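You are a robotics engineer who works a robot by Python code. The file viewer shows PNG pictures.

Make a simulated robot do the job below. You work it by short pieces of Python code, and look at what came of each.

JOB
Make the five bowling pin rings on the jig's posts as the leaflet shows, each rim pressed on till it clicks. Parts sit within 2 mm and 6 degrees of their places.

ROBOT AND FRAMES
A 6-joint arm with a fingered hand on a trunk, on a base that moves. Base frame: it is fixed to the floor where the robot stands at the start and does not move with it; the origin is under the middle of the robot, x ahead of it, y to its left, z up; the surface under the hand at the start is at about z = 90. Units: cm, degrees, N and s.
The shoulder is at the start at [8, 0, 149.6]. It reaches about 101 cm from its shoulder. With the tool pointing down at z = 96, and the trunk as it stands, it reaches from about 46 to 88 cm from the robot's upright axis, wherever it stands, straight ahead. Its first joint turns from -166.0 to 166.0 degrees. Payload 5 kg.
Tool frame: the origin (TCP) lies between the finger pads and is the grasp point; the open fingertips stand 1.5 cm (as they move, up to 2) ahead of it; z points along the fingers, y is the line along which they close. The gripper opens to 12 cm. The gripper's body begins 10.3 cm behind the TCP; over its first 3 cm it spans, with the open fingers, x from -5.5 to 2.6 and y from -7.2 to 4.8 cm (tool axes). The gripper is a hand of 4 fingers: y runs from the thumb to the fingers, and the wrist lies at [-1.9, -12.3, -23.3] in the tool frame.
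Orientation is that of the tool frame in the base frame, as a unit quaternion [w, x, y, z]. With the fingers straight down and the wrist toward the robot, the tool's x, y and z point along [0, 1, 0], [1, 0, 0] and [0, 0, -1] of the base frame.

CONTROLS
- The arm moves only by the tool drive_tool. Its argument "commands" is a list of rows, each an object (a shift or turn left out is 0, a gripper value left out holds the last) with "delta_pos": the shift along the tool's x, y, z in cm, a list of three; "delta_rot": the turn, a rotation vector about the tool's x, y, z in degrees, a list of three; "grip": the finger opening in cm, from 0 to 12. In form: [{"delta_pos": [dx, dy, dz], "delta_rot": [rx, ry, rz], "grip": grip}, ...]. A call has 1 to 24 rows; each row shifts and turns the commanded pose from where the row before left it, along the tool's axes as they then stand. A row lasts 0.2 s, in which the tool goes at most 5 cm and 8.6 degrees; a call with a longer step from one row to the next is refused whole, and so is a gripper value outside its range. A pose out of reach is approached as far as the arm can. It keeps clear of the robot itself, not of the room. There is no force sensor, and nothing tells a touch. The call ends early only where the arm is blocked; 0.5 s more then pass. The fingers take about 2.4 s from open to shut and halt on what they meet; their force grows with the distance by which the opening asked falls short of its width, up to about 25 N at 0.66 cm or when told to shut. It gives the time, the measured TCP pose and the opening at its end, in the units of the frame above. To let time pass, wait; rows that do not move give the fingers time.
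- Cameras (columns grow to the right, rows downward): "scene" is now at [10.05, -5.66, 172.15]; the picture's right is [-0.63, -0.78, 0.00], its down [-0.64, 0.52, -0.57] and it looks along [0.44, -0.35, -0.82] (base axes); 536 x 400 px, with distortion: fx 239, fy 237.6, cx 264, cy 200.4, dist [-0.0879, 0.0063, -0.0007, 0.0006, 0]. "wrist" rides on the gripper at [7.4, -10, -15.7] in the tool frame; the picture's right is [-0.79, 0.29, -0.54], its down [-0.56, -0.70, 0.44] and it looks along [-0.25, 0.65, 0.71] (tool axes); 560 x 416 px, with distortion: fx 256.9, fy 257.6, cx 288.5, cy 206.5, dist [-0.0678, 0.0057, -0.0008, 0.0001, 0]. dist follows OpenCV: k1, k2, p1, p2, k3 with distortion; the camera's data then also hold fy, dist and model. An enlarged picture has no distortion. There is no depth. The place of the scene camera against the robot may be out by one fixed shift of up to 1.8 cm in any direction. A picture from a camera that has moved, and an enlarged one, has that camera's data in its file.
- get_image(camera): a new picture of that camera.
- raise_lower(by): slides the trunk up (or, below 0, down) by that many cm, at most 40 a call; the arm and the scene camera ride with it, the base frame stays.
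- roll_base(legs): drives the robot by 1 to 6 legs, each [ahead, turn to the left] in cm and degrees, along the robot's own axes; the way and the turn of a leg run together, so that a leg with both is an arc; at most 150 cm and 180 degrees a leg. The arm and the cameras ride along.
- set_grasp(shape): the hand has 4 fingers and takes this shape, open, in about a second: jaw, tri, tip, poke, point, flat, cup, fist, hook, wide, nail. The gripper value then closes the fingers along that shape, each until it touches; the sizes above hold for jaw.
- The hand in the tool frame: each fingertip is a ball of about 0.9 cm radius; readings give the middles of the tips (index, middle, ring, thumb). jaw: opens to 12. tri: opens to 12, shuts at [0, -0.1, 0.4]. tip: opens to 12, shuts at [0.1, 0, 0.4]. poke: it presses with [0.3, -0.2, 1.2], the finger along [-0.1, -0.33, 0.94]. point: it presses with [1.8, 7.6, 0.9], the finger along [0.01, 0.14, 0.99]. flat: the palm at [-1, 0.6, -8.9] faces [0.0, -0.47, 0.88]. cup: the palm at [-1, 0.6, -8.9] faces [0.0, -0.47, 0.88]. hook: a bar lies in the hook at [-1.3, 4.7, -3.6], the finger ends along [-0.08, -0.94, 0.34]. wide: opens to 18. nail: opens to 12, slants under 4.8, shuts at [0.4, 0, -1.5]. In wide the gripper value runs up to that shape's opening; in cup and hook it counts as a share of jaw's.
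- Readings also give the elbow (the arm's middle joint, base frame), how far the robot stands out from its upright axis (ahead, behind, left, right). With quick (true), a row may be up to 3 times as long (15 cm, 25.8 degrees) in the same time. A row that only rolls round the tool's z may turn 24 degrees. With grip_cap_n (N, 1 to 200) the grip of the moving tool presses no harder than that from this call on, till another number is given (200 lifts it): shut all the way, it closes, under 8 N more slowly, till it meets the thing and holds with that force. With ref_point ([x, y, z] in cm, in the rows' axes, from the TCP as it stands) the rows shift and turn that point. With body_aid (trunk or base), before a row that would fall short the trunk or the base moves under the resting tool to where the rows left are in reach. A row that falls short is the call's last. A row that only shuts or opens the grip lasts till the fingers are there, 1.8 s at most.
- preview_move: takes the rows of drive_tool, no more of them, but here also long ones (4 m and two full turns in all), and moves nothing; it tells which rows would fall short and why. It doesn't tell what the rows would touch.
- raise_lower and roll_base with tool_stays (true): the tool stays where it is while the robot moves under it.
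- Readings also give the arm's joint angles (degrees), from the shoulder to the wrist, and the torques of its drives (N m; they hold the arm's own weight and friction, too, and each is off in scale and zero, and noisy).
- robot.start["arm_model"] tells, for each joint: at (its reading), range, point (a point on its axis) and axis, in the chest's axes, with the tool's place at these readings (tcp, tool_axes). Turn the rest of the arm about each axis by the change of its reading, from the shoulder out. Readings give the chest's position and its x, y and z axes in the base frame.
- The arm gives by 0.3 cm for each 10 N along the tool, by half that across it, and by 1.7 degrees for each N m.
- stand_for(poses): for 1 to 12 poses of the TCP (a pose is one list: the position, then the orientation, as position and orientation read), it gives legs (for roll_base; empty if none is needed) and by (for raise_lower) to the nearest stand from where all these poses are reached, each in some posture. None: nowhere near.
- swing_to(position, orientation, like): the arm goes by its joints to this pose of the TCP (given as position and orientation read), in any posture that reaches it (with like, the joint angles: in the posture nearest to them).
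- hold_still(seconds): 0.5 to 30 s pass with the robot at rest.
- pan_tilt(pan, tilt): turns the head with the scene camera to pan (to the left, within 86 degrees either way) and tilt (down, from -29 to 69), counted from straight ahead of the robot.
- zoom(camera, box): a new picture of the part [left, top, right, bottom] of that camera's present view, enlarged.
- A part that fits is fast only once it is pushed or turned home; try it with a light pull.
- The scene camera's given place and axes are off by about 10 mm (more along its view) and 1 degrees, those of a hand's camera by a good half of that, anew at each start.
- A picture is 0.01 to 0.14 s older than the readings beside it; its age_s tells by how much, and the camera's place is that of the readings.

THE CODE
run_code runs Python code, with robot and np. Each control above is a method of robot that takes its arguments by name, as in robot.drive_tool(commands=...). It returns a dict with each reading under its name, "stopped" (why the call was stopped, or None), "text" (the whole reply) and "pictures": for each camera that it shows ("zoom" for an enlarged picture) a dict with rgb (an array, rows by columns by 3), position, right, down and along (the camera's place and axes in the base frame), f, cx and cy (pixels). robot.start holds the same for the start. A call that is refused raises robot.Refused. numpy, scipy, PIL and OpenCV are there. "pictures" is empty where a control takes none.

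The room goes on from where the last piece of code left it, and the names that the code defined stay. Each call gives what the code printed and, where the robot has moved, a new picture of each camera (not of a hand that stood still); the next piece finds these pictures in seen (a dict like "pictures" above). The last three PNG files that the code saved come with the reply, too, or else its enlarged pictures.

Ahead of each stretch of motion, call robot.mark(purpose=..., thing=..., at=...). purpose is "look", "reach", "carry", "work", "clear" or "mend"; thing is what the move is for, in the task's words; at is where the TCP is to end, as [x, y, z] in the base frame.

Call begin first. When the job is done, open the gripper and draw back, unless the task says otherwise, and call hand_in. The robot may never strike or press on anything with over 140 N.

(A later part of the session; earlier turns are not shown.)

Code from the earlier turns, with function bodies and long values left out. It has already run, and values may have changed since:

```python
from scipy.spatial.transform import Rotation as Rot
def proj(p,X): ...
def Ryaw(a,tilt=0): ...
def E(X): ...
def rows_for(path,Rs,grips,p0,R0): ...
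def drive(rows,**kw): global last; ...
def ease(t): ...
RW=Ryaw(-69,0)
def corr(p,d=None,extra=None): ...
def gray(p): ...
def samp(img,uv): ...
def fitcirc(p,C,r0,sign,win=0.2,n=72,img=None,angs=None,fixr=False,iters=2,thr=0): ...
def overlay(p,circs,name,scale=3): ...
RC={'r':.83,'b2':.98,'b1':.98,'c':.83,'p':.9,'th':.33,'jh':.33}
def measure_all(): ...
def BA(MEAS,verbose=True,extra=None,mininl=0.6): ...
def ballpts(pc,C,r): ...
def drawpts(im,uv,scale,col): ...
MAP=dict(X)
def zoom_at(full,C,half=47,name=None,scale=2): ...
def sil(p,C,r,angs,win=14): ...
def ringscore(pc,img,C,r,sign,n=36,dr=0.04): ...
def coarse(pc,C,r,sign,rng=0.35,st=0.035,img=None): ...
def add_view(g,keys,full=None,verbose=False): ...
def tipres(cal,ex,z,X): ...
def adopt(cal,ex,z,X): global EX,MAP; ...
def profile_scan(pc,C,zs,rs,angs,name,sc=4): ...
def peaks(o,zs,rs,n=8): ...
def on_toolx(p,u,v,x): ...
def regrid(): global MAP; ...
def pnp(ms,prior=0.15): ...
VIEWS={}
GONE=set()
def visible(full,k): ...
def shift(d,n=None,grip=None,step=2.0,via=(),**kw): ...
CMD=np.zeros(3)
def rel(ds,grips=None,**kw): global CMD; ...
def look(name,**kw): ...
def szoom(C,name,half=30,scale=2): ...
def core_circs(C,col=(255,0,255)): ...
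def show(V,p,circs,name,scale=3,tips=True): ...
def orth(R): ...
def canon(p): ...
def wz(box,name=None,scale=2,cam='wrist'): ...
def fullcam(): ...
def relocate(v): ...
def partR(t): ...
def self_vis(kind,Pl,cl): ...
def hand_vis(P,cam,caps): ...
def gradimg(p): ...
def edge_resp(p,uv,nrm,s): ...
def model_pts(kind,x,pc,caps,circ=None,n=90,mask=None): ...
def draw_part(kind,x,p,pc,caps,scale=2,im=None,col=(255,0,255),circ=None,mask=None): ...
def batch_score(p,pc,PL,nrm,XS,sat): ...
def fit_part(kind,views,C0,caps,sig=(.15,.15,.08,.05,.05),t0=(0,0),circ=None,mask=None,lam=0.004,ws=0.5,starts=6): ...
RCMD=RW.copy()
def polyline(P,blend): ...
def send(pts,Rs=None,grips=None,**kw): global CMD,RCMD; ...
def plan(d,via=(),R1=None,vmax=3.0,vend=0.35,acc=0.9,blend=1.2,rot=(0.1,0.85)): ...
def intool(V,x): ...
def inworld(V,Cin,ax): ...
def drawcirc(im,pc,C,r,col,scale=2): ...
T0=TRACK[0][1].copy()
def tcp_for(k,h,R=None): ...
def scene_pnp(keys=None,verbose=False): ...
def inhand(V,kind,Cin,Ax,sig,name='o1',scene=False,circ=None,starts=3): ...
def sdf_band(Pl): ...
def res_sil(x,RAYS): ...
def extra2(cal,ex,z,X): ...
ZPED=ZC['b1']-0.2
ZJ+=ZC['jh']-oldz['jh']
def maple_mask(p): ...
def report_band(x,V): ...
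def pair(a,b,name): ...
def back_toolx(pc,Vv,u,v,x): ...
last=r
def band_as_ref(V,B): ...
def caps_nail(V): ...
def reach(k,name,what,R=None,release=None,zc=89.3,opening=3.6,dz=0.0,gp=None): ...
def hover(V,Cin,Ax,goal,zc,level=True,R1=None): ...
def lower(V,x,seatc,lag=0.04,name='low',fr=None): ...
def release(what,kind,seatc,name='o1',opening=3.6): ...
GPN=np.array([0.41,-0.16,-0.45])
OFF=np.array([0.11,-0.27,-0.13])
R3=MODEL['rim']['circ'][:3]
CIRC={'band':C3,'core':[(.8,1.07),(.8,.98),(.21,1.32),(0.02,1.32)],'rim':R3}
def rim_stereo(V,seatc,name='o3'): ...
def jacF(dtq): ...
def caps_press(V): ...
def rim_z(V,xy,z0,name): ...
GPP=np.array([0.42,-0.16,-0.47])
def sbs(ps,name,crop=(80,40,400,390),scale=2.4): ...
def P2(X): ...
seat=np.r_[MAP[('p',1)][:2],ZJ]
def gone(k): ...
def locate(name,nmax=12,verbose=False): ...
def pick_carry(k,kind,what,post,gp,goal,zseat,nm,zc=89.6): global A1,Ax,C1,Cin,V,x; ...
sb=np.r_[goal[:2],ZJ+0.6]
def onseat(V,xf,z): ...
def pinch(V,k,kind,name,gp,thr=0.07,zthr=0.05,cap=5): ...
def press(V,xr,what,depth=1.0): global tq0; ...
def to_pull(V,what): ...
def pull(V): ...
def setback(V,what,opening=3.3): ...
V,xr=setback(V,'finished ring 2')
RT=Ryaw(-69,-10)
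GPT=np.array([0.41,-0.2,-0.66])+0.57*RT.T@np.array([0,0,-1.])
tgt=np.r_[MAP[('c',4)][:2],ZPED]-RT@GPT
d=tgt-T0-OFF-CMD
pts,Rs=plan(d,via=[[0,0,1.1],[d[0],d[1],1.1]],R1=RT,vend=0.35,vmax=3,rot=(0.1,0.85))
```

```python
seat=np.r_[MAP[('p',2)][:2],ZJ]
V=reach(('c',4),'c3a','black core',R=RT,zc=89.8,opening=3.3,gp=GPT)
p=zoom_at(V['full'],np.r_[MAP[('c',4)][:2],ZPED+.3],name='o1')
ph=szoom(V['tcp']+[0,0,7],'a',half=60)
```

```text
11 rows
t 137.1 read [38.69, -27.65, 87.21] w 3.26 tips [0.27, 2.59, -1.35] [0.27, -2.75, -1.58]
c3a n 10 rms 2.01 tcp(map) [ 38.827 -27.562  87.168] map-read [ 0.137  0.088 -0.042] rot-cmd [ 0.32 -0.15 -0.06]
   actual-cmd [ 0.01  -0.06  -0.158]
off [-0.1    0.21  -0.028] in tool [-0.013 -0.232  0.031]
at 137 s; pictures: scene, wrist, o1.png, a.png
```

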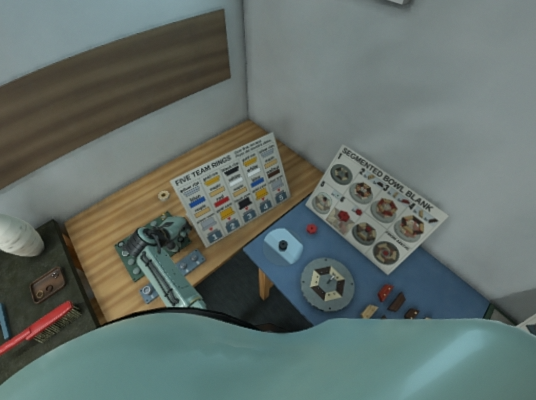

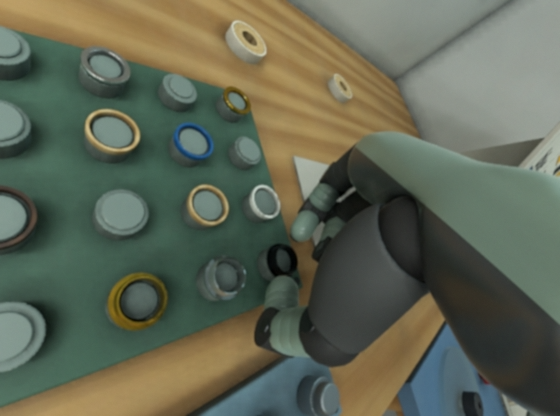

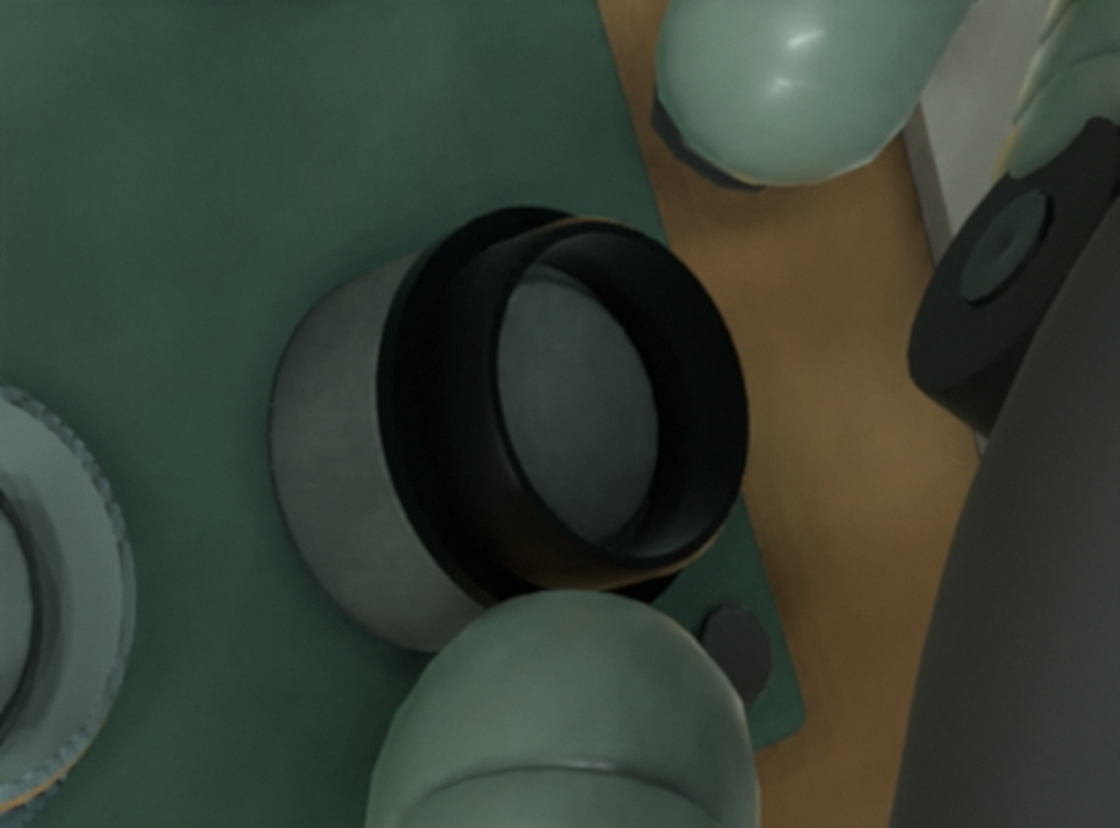

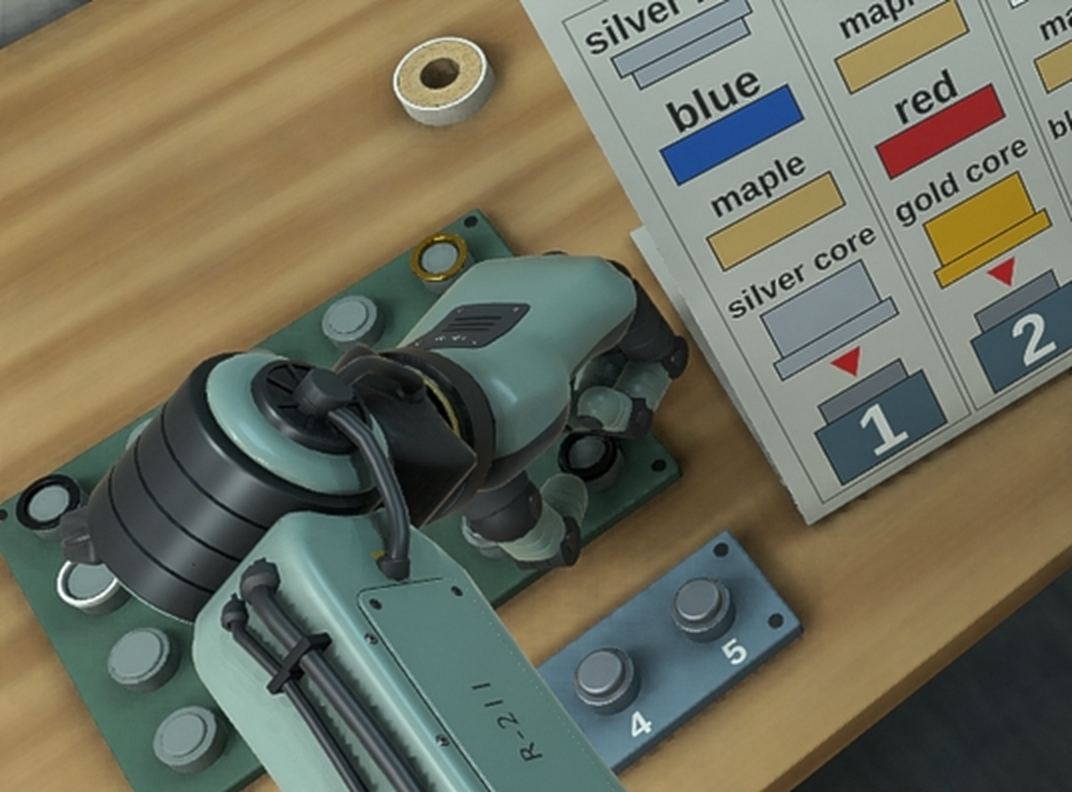

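```python
def resid(V):
    for g,p,k,uv,f in V['ms']:
        pe=corr(p,extra=V['x']); dep=(MAP[k]-pe['position'])@pe['along']
        print(k,((proj(pe,MAP[k])[0]-uv)*dep/p['f']).round(3),round(f['r'],3),round(f['inl'],2),proj(corr(V['full']),MAP[k])[0].round())
resid(V); print(V['x'])
```

```text
('e', ('b1', 2)) [0.006 0.009] 1.244 1.0 [121. 211.]
('b1', 3) [-0.001 -0.003] 0.957 1.0 [207. 205.]
('b2', 2) [0.001 0.   ] 0.958 1.0 [112. 131.]
('th', 1) [0.042 0.056] 0.311 0.83 [243.  98.]
('b2', 3) [-0.002 -0.003] 0.958 1.0 [193. 141.]
('b1', 4) [-0.    -0.002] 0.953 1.0 [264. 202.]
('r', 2) [-0.005 -0.009] 0.817 1.0 [104.  66.]
('e', ('b2', 4)) [-0.005 -0.003] 1.244 1.0 [248. 150.]
('e', ('r', 3)) [-0.007 -0.003] 1.246 1.0 [180.  88.]
('r', 4) [-0.01  -0.016] 0.814 0.81 [236. 101.]
[ 0.071  0.067  0.011  0.     0.001 -0.001]
at 137 s; pictures: none, as the robot has not moved
```

```python
_pnp0=pnp
def locate(name,nmax=12,verbose=False):
    full=fullcam(); pc=corr(full)
    ks=[k for k in MAP if k[0] in('th','jh','b1','b2','r','e') and k not in GONE and visible(full,k)]
    ks.sort(key=lambda k:np.linalg.norm(MAP[k]-pc['position'])*(0.7 if k[0] in('th','jh') else 1))
    ms=[m for m in add_view(name,ks[:nmax],full,verbose) if m[4]['inl']>=(0.72 if m[2][0] in 'r' else 0.8) and abs(m[4]['r']-RC[m[2][0]])<0.03]
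    while True:
        x,rms=pnp(ms); rs=[]
        for g,p,k,uv,f in ms:
            pe=corr(p,extra=x); rs.append(np.linalg.norm(proj(pe,MAP[k])[0]-uv)*((MAP[k]-pe['position'])@pe['along'])/p['f'])
        if max(rs)<0.03 or len(ms)<5: break
        i=int(np.argmax(rs)); print('drop',ms[i][2],round(rs[i],3)); ms.pop(i)
    pe=corr(full,extra=x)
    dR=Rot.from_rotvec(x[3:]).as_matrix(); tcp=pe['position']+dR@(full['tcp']-pc['position'])
    v=dict(name=name,full=full,ms=ms,x=x,tcp=tcp,R=dR@full['Rt'],tips=np.array(last['fingertips']),read=full['read']); VIEWS[name]=v
    print(name,'n',len(ms),'rms %.2f'%rms,'tcp(map)',tcp,'map-read',tcp-full['read'],'rot-cmd',np.degrees(Rot.from_matrix(v['R']@RCMD.T).as_rotvec()).round(2))
    return v
V=look('c3a')
V,Cin,Ax=pinch(V,('c',4),'core','c3b',GPT)
```

```text
c3a n 9 rms 0.29 tcp(map) [ 38.829 -27.573  87.158] map-read [ 0.139  0.077 -0.052] rot-cmd [ 0.34 -0.22  0.01]
   actual-cmd [ 0.012 -0.072 -0.169]
lies on peg at [-0.001 -0.009  0.001] 0.769
correct [ 0.097 -0.207  0.035]
t 139.4 read [38.96, -27.84, 87.2] w 1.32 tips [0.5, 1.35, -1.41] [0.27, -2.04, -1.6]
drop ('th', 1) 0.134
c3b n 9 rms 0.32 tcp(map) [ 38.943 -27.822  87.195] map-read [-0.017  0.018 -0.005] rot-cmd [ 0.35 -0.25  0.  ]
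   actual-cmd [ 0.049 -0.155 -0.166]
nominal in tool [ 0.509 -0.246 -0.095]
core at [ 39.376 -27.362  87.218] tilt [-0.   1.3] in tool [ 0.558 -0.275 -0.117] {'score': 0.774, 'first': 0.775, 'alt': [], 'n': [178]}
free fit: moved on peg [0.037 0.037 0.013]
level fit [0.046 0.03  0.   ] in tool [ 0.565 -0.265 -0.105] {'score': 0.759, 'first': 0.757, 'alt': [], 'n': [178]}
at 139 s; pictures: scene, wrist, o1.png
```

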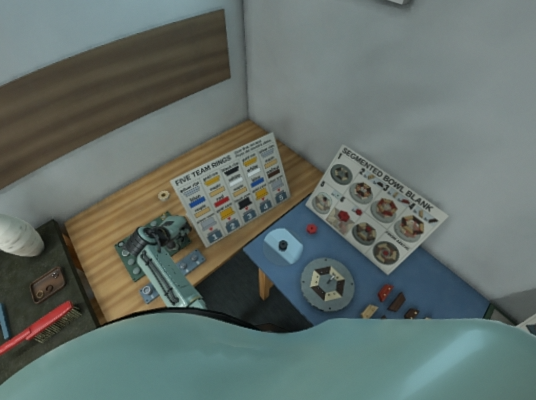

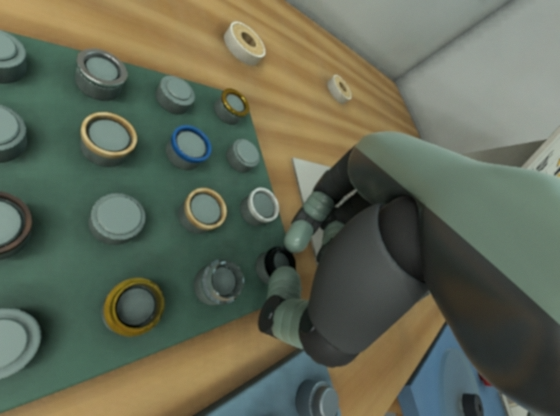

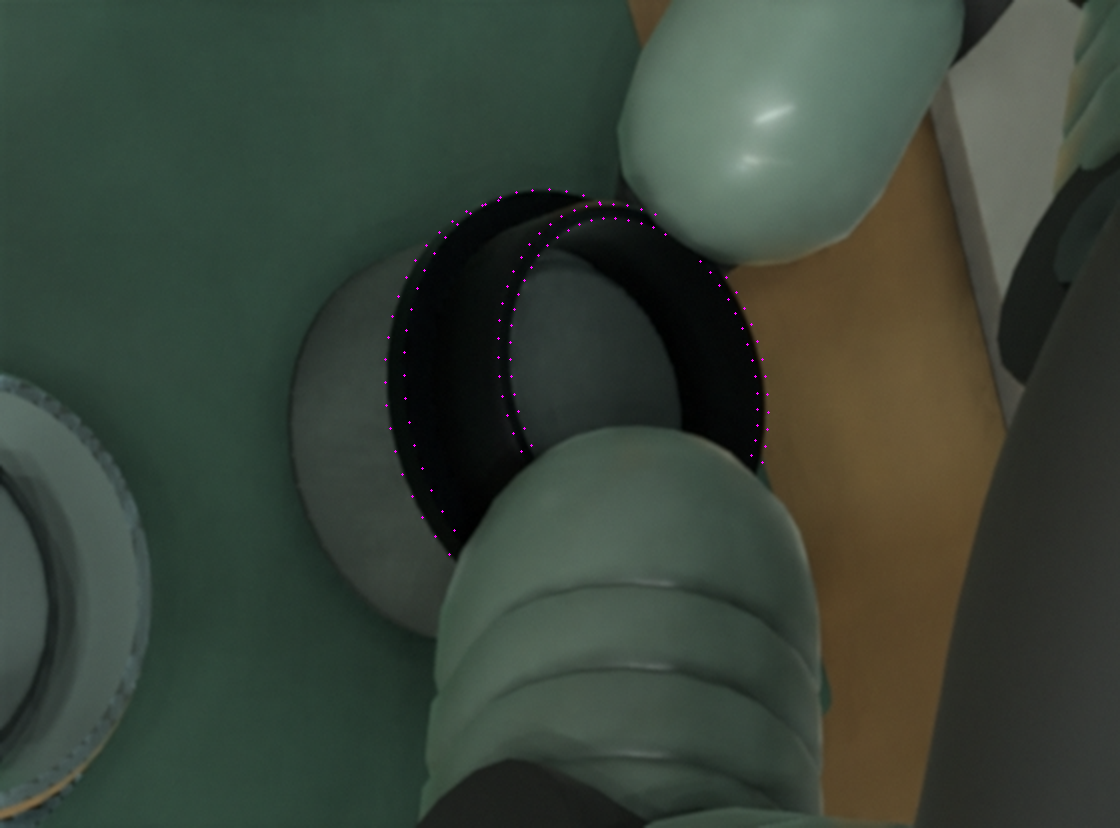

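```python
goal=seat+[0,0,0.7+0.35]
robot.mark(purpose='carry',thing='black core to post 3',at=[float(v) for v in seat-V['R']@Cin])
send([CMD+[0,0,0.25],CMD+[0,0,0.7]])
V=look('c3c'); x,C1,A1=inhand(V,'core',Cin,Ax,(.1,.1,.03,.08,.08),'o1',circ=CIRC['core'])
```

```text
t 140.2 read [38.92, -27.85, 87.91] w 1.32 tips [0.5, 1.35, -1.41] [0.27, -2.04, -1.6]
c3c n 9 rms 0.25 tcp(map) [ 38.971 -27.835  87.912] map-read [0.051 0.015 0.002] rot-cmd [ 0.35 -0.37  0.01]
   actual-cmd [ 0.077 -0.168 -0.149]
core at [ 39.398 -27.375  87.923] tilt [0.  1.7] in tool [ 0.555 -0.277 -0.103] {'score': 0.806, 'first': 0.806, 'alt': [], 'n': [177]}
at 140 s; pictures: scene, wrist, o1.png
```

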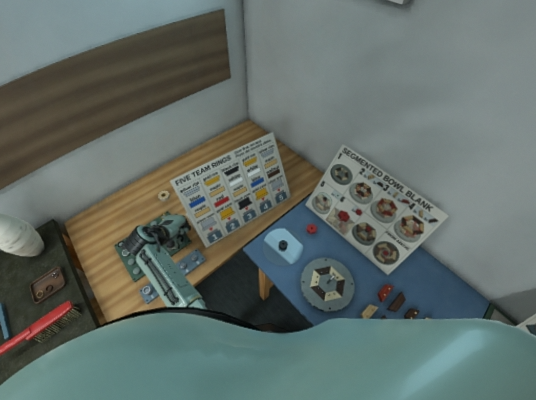

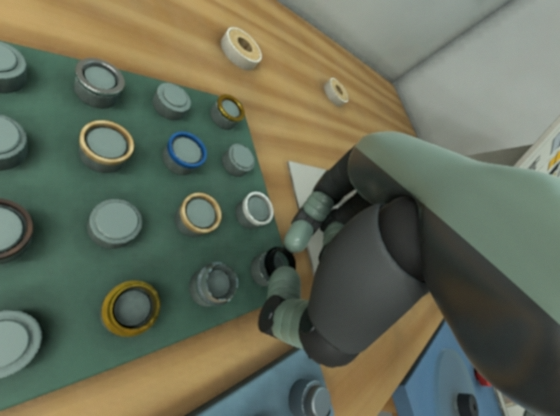

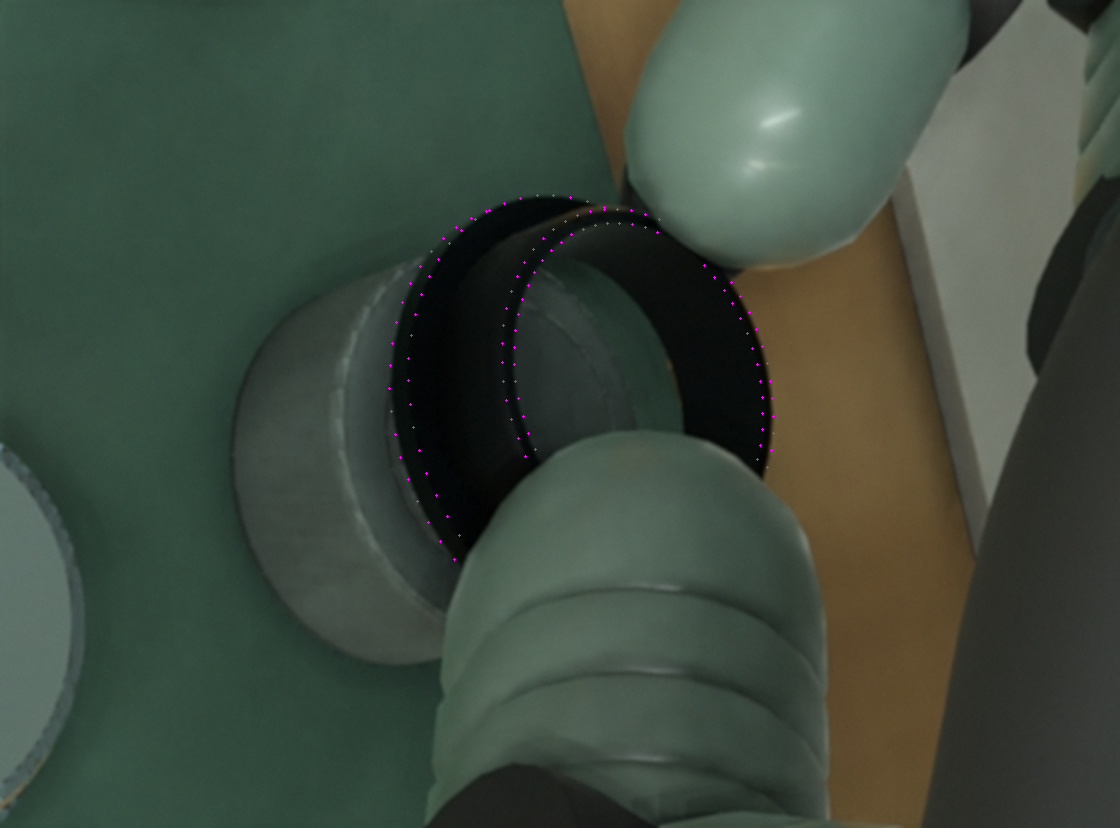

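```python
gone(('c',4)); Cin,Ax=C1,A1
OFFJ0=np.array([0.12,-0.20,-0.07]); OFFJ=np.array([0.07,-0.13,-0.12])
hover(V,Cin,Ax,goal,89.3,level=False); OFFJ=OFFJ0
V=look('c3d'); x,C1,A1=inhand(V,'core',Cin,Ax,(.08,.08,.02,.04,.04),'o1',circ=CIRC['core']); print('off seat',x[:3]-seat)
```

```text
9 rows [-4.966 12.584  0.7  ]
t 142.5 read [34.04, -15.42, 88.8] w 1.32 tips [0.5, 1.35, -1.41] [0.27, -2.04, -1.6]
c3d n 9 rms 0.40 tcp(map) [ 34.058 -15.396  88.799] map-read [ 0.018  0.024 -0.001] rot-cmd [ 0.22 -0.23 -0.02]
   actual-cmd [ 0.129 -0.312  0.038]
core at [ 34.481 -14.931  88.806] tilt [-0.2  2.6] in tool [ 0.553 -0.282 -0.101] {'score': 0.805, 'first': 0.805, 'alt': [], 'n': [178]}
off seat [ 0.055 -0.178  1.204]
at 142 s; pictures: scene, wrist, o1.png
```

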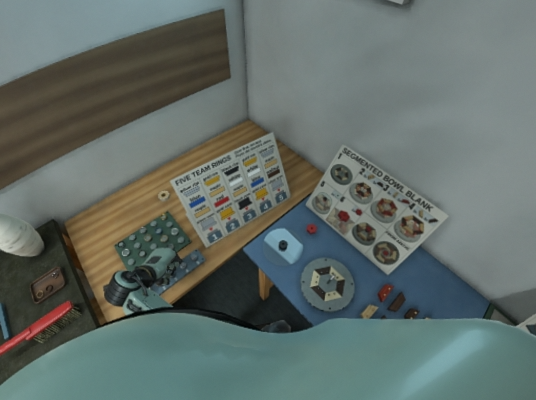

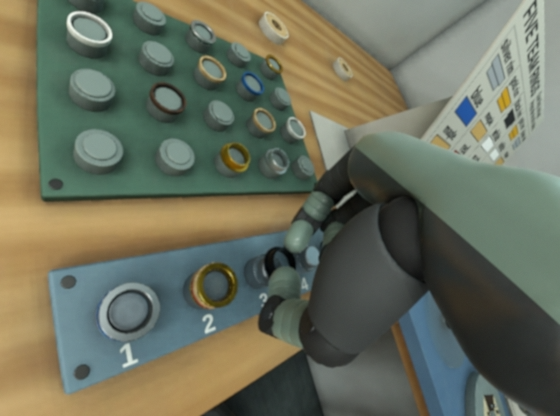

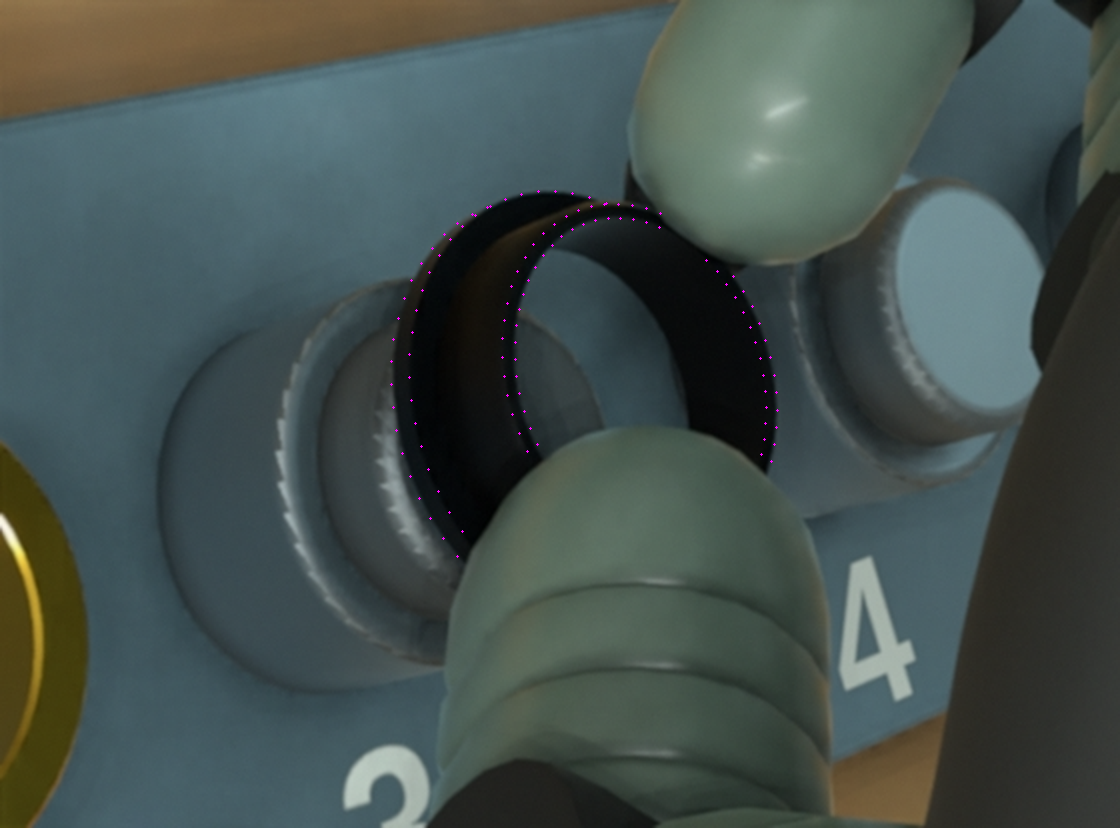

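```python
Cin,Ax=C1,A1
lat=np.array([-0.04,0.16,0]); c0=CMD.copy()
send([c0+lat+[0,0,-0.12],c0+lat+[0,0,-0.25],c0+lat+[0,0,-0.34]])
V=look('c3e'); x,C1,A1=inhand(V,'core',Cin,Ax,(.08,.08,.02,.04,.04),'o1',circ=CIRC['core']); print('off seat',x[:3]-seat)
if np.linalg.norm(x[:2]-seat[:2])<0.1:
    Cin,Ax=C1,A1; DRIFT=np.array([0.,0,0]); lat=np.r_[(seat[:2]-x[:2])*0.6,0]; dz=x[2]-ZJ; c0=CMD.copy()
    send([c0+lat-[0,0,dz*f] for f in (.2,.4,.6,.8,1)])
    V=look('c3f'); x,C1,A1=inhand(V,'core',Cin,Ax,(.08,.08,.05,.04,.04),'o1',circ=CIRC['core']); print('off seat',x[:3]-seat)
```

```text
t 143.4 read [33.95, -15.19, 88.51] w 1.32 tips [0.5, 1.35, -1.41] [0.27, -2.04, -1.6]
c3e n 9 rms 0.51 tcp(map) [ 34.054 -15.206  88.444] map-read [ 0.104 -0.016 -0.066] rot-cmd [ 0.28 -0.26  0.02]
   actual-cmd [ 0.166 -0.282  0.023]
core at [ 34.479 -14.741  88.448] tilt [0.  2.8] in tool [ 0.555 -0.282 -0.097] {'score': 0.798, 'first': 0.798, 'alt': [], 'n': [178]}
off seat [0.053 0.012 0.846]
t 144.7 read [33.98, -15.09, 87.6] w 1.32 tips [0.5, 1.35, -1.41] [0.27, -2.04, -1.6]
c3f n 9 rms 0.54 tcp(map) [ 33.964 -15.194  87.603] map-read [-0.016 -0.104  0.003] rot-cmd [ 0.28 -0.24 -0.02]
   actual-cmd [ 0.107 -0.264  0.028]
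core at [ 34.398 -14.749  87.589] tilt [0.4 1.9] in tool [ 0.559 -0.261 -0.081] {'score': 0.824, 'first': 0.823, 'alt': [], 'n': [175]}
off seat [-0.028  0.004 -0.012]
at 145 s; pictures: scene, wrist, o1.png
```

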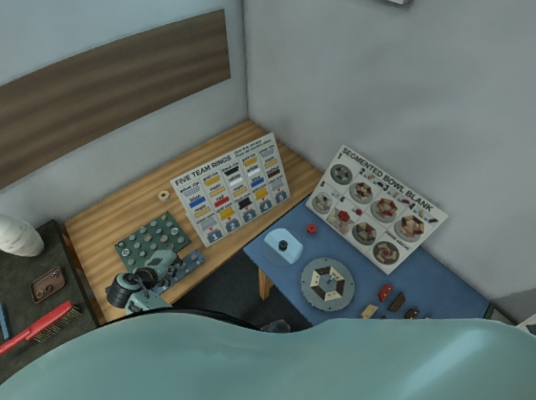

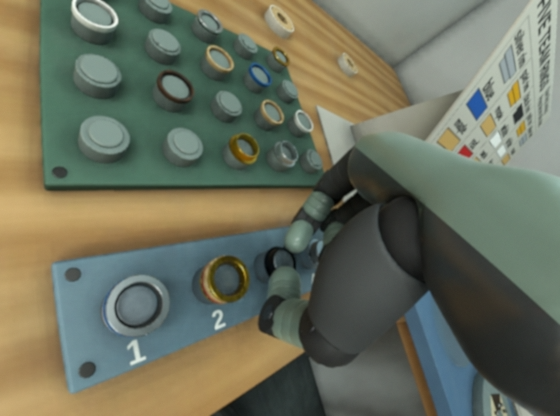

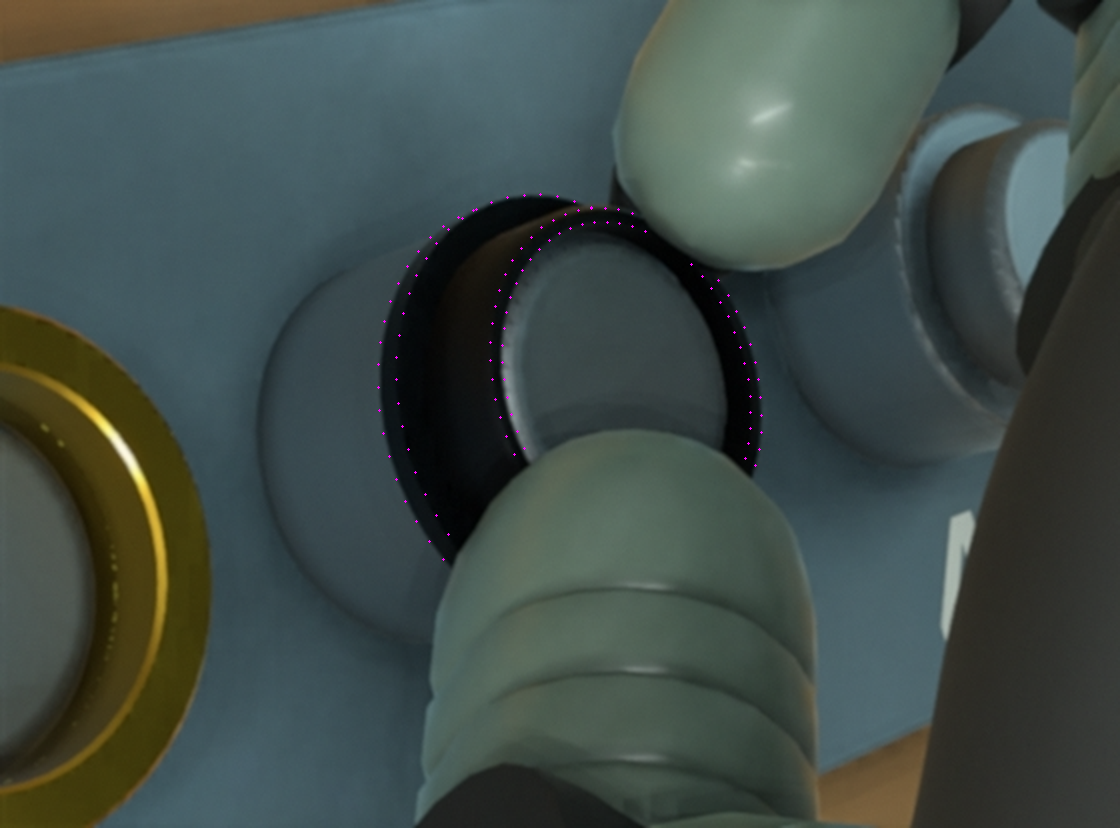

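```python
V,xcore=release('black core','core',seat,name='a',opening=3.4)
assert abs(xcore[2]-ZJ)<0.08 and np.linalg.norm(xcore[3:])<0.05
cc=onseat(V,xcore,ZJ); print(cc-seat)
OFF=np.array([0.13,-0.23,-0.12])
V=reach(('b2',2),'m3a','maple band',zc=89.5,opening=3.4,gp=GPN)
p=zoom_at(V['full'],np.r_[MAP[('b2',2)][:2],ZPED+.2],name='o1')
```

```text
t 146.2 read [33.98, -15.09, 87.6] w 3.51 tips [0.38, 2.63, -1.51] [0.26, -2.81, -1.7]
rel n 10 rms 0.96 tcp(map) [ 33.965 -15.193  87.601] map-read [-0.015 -0.103  0.001] rot-cmd [ 0.21 -0.29  0.01]
   actual-cmd [ 0.108 -0.262  0.026]
black core off seat [-0.032  0.02  -0.025] [-0.1 -0. ] {'score': 0.821, 'first': 0.815, 'alt': [], 'n': [249]}
[-0.023  0.041  0.   ]
11 rows
t 148.8 read [51.32, -22.52, 86.79] w 3.51 tips [0.38, 2.63, -1.51] [0.26, -2.81, -1.7]
m3a n 9 rms 0.88 tcp(map) [ 51.393 -22.539  86.769] map-read [ 0.073 -0.019 -0.021] rot-cmd [ 0.1   0.03 -0.06]
   actual-cmd [ 0.212 -0.146 -0.106]
off [0.082 0.084 0.014] in tool [ 0.107 -0.049 -0.014]
at 149 s; pictures: scene, wrist, a.png, o1.png
```

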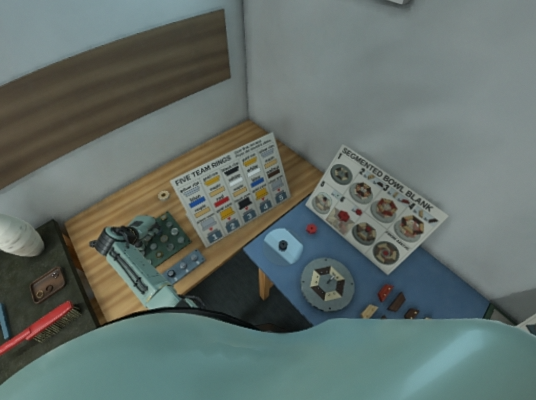

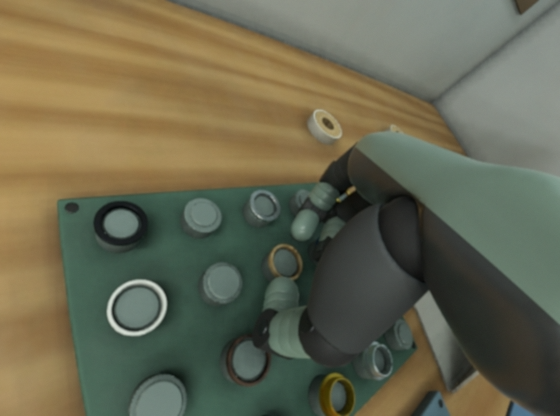

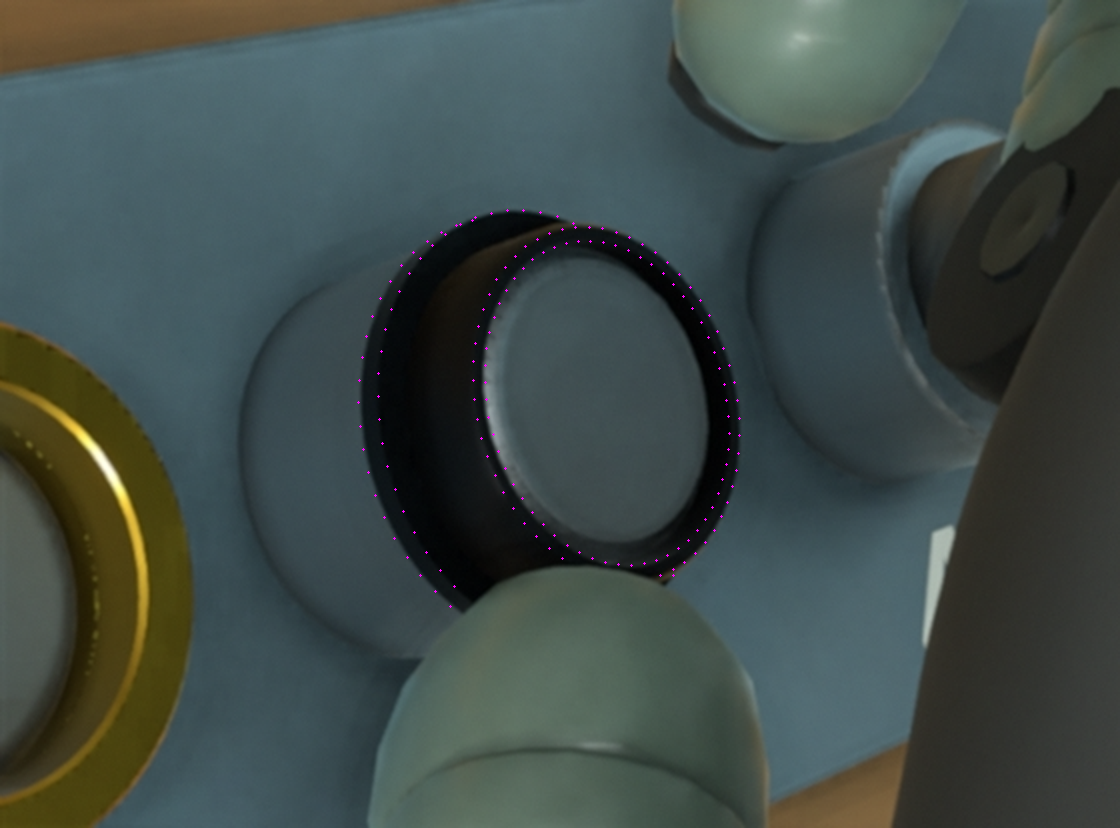

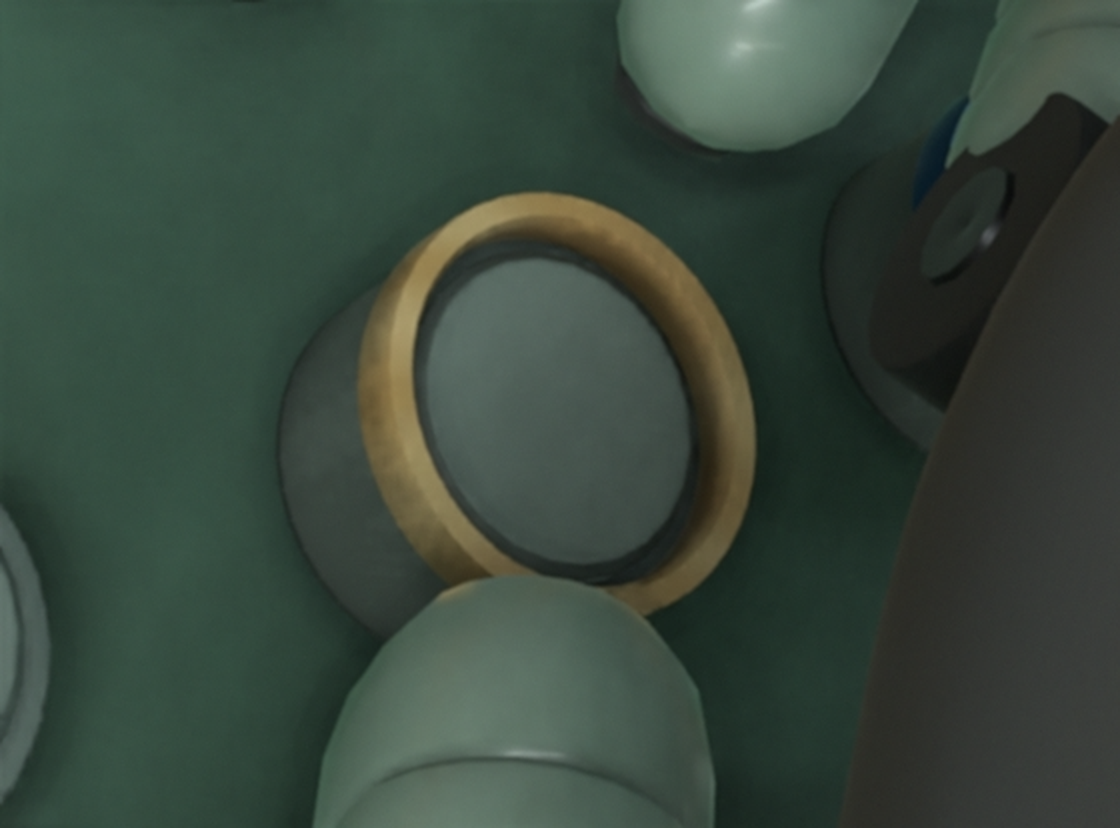

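```python
resid(V); print(); resid(VIEWS['rel'])
```

```text
('th', 0) [ 0.001 -0.003] 0.355 1.0 [ 71. 208.]
('b2', 0) [-0.001  0.001] 0.956 1.0 [137. 308.]
('r', 0) [ 0.001 -0.002] 0.815 1.0 [121. 223.]
('e', ('b2', 1)) [0.    0.002] 1.242 1.0 [223. 282.]
('e', ('r', 1)) [-0.001  0.001] 1.242 1.0 [203. 215.]
('r', 2) [ 0.    -0.003] 0.813 1.0 [264. 206.]
('th', 3) [-0.007 -0.026] 0.362 0.82 [413. 345.]
('jh', 1) [-0.     0.003] 0.362 1.0 [440. 404.]
('e', ('c', 4)) [0.006 0.01 ] 1.246 0.86 [404. 334.]

('jh', 2) [0.    0.007] 0.35 0.9 [ 90. 368.]
('jh', 0) [ 0.    -0.007] 0.351 1.0 [ 76. 273.]
('th', 2) [ 0.006 -0.005] 0.357 1.0 [ 63. 172.]
('e', ('c', 0)) [-0.003 -0.   ] 1.245 1.0 [108. 135.]
('e', ('c', 1)) [-0.002  0.004] 1.245 1.0 [188. 144.]
('e', ('b1', 0)) [0.    0.001] 1.246 1.0 [102.  71.]
('b1', 1) [-0.001 -0.004] 0.96 1.0 [178.  87.]
('e', ('b1', 2)) [-0.008  0.009] 1.248 1.0 [231. 104.]
('e', ('b2', 1)) [-0.003  0.009] 1.248 1.0 [167.  42.]
('b2', 2) [ 0.013 -0.024] 0.987 0.81 [221.  60.]
at 149 s; pictures: none, as the robot has not moved
```

```python
def locate(name,nmax=12,verbose=False):
    full=fullcam(); pc=corr(full)
    ks=[k for k in MAP if k[0] in('th','jh','b1','b2','r','e') and k not in GONE and visible(full,k)]
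    ks.sort(key=lambda k:np.linalg.norm(MAP[k]-pc['position'])*(0.7 if k[0] in('th','jh') else 1))
    ms=[m for m in add_view(name,ks[:nmax],full,verbose) if m[4]['inl']>=(0.72 if m[2][0] in 'r' else 0.8) and abs(m[4]['r']-RC[m[2][0]])<0.03]
    good=[m for m in ms if m[4]['inl']>=0.88]
    if len(good)>=5: ms=good
    while True:
        x,rms=pnp(ms); rs=[]
        for g,p,k,uv,f in ms:
            pe=corr(p,extra=x); rs.append(np.linalg.norm(proj(pe,MAP[k])[0]-uv)*((MAP[k]-pe['position'])@pe['along'])/p['f'])
        if max(rs)<0.02 or len(ms)<5: break
        i=int(np.argmax(rs)); print('drop',ms[i][2],round(rs[i],3)); ms.pop(i)
    pe=corr(full,extra=x)
    dR=Rot.from_rotvec(x[3:]).as_matrix(); tcp=pe['position']+dR@(full['tcp']-pc['position'])
    v=dict(name=name,full=full,ms=ms,x=x,tcp=tcp,R=dR@full['Rt'],tips=np.array(last['fingertips']),read=full['read']); VIEWS[name]=v
    print(name,'n',len(ms),'rms %.2f'%rms,'tcp(map)',tcp,'map-read',tcp-full['read'],'rot-cmd',np.degrees(Rot.from_matrix(v['R']@RCMD.T).as_rotvec()).round(2))
    return v
V=look('m3a')
goal=np.r_[cc[:2]*0.6+seat[:2]*0.4,ZJ+0.8+0.3]
pick_carry(('b2',2),'band','maple band',3,GPN,goal,ZJ+.2,'m3')
```

```text
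m3a n 7 rms 0.16 tcp(map) [ 51.393 -22.539  86.767] map-read [ 0.073 -0.019 -0.023] rot-cmd [ 0.12  0.04 -0.07]
   actual-cmd [ 0.212 -0.146 -0.108]
lies on peg at [ 0.006  0.009 -0.   ] 0.766
correct [-0.076 -0.074 -0.012]
t 151.1 read [51.43, -22.69, 86.85] w 1.85 tips [0.48, 1.8, -1.36] [0.29, -2.07, -1.59]
m3b n 7 rms 0.33 tcp(map) [ 51.435 -22.645  86.835] map-read [ 0.005  0.045 -0.015] rot-cmd [ 0.06 -0.04 -0.11]
   actual-cmd [ 0.316 -0.193 -0.028]
nominal in tool [ 0.311 -0.232 -0.369]
band at [ 51.746 -22.334  87.202] tilt [0.  0.5] in tool [ 0.401 -0.18  -0.367] {'score': 0.736, 'first': 0.738, 'alt': [], 'n': [153]}
free fit: moved on peg [ 0.109 -0.008 -0.003]
level fit [ 0.115 -0.008  0.   ] in tool [ 0.406 -0.177 -0.369] {'score': 0.737, 'first': 0.739, 'alt': [], 'n': [153]}
11 rows [-17.144   7.613   1.539]
t 153.7 read [34.06, -14.96, 88.38] w 1.81 tips [0.48, 1.8, -1.36] [0.29, -2.07, -1.59]
m3c n 10 rms 0.52 tcp(map) [ 34.093 -14.992  88.366] map-read [ 0.033 -0.032 -0.014] rot-cmd [-0.01  0.   -0.09]
   actual-cmd [ 0.117 -0.153 -0.036]
band at [ 34.42  -14.681  88.734] tilt [-1.3 -0.3] in tool [ 0.416 -0.174 -0.368] {'score': 0.716, 'first': 0.715, 'alt': [], 'n': [154]}
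off goal [0.008 0.048 0.032]
at 154 s; pictures: scene, wrist, a.png, o1.png
```

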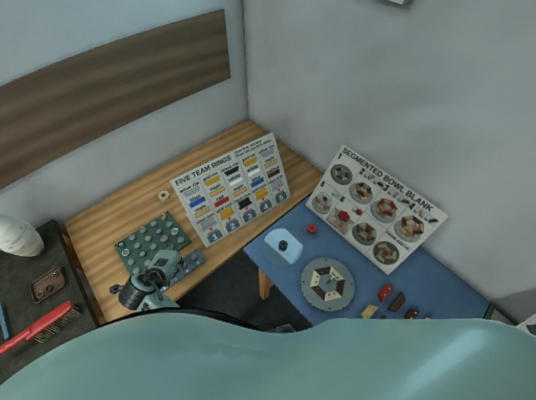

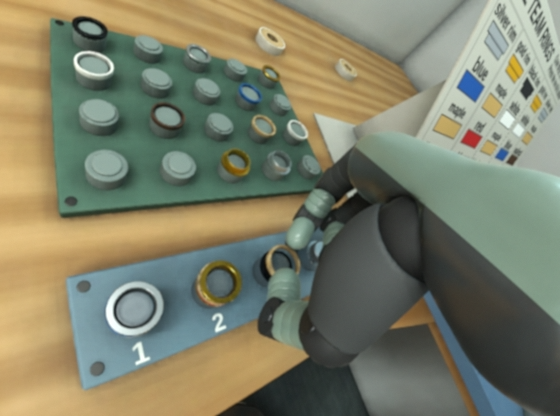

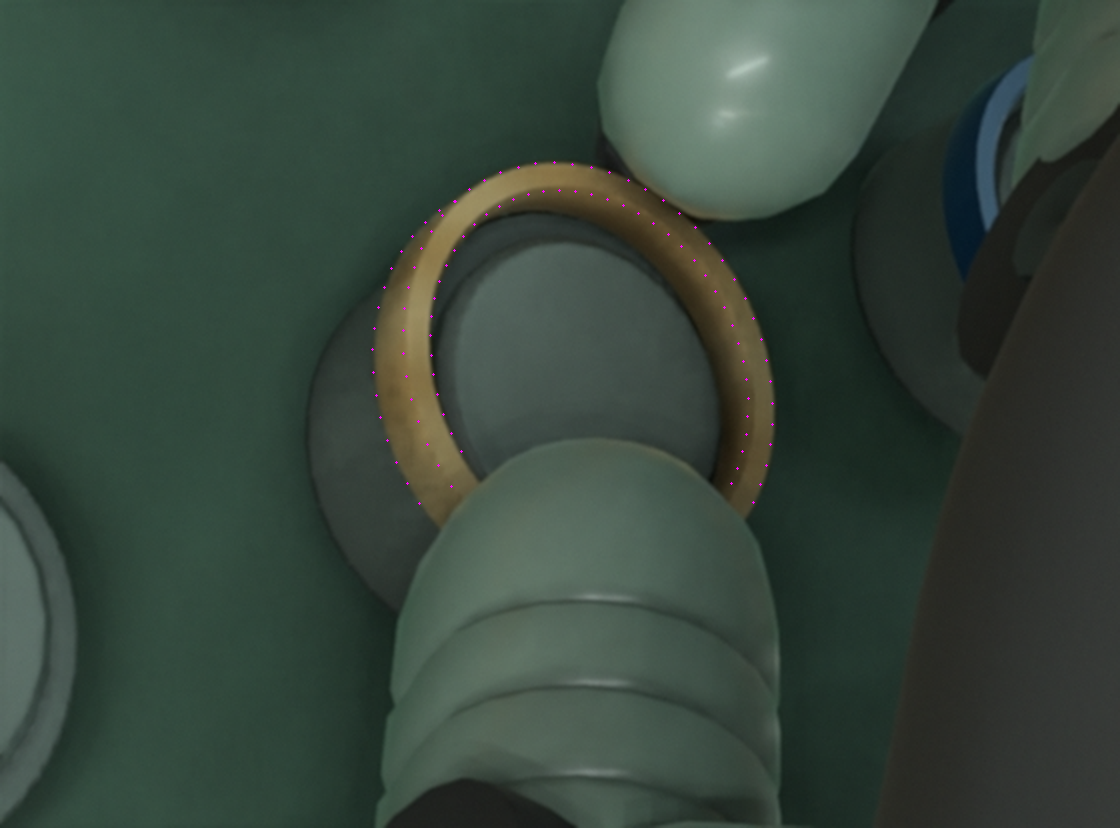

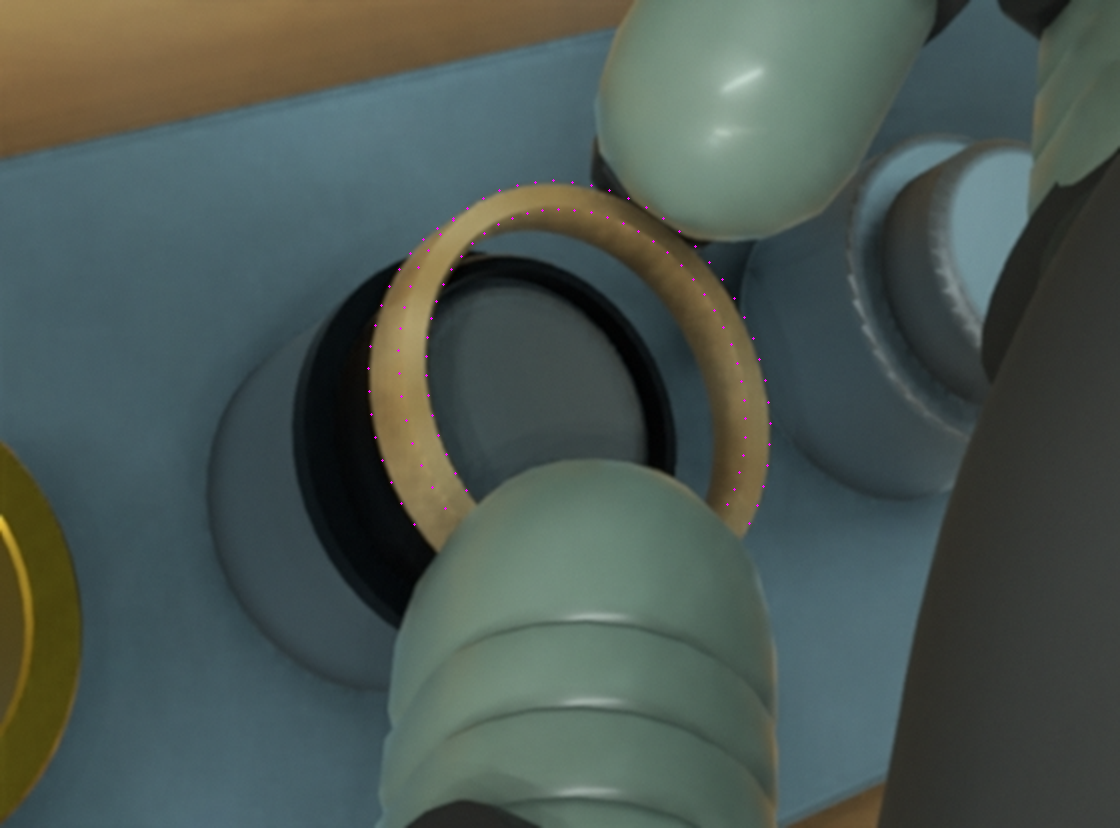

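```python
DRIFT=np.array([-0.01,-0.03,0])
def put(kind,zs,nm,lag=0.02):
    global V,x,C1,A1,Cin,Ax,sb
    Cin,Ax=C1,A1; sb=np.r_[goal[:2],zs]
    V=lower(V,x,sb,lag=lag,name=nm); x,C1,A1=inhand(V,kind,Cin,Ax,(.08,.08,.05,.04,.04),'o1',circ=CIRC[kind]); print('off seat',x[:3]-sb,'slid in hand',C1-Cin)
put('band',ZJ+.2,'m3d')
```

```text
lateral [ 0.002 -0.018  0.   ] down 0.9520192342580214
t 154.9 read [34.2, -15.04, 87.42] w 1.81 tips [0.48, 1.8, -1.36] [0.29, -2.07, -1.59]
m3d n 10 rms 0.47 tcp(map) [ 34.158 -15.079  87.434] map-read [-0.042 -0.039  0.014] rot-cmd [ 0.03 -0.01 -0.05]
   actual-cmd [ 0.18  -0.223 -0.016]
band at [ 34.49  -14.784  87.778] tilt [-1.2 -0.4] in tool [ 0.415 -0.158 -0.344] {'score': 0.798, 'first': 0.798, 'alt': [], 'n': [154]}
off seat [ 0.077 -0.055 -0.023] slid in hand [-0.001  0.016  0.024]
at 155 s; pictures: scene, wrist, o1.png
```

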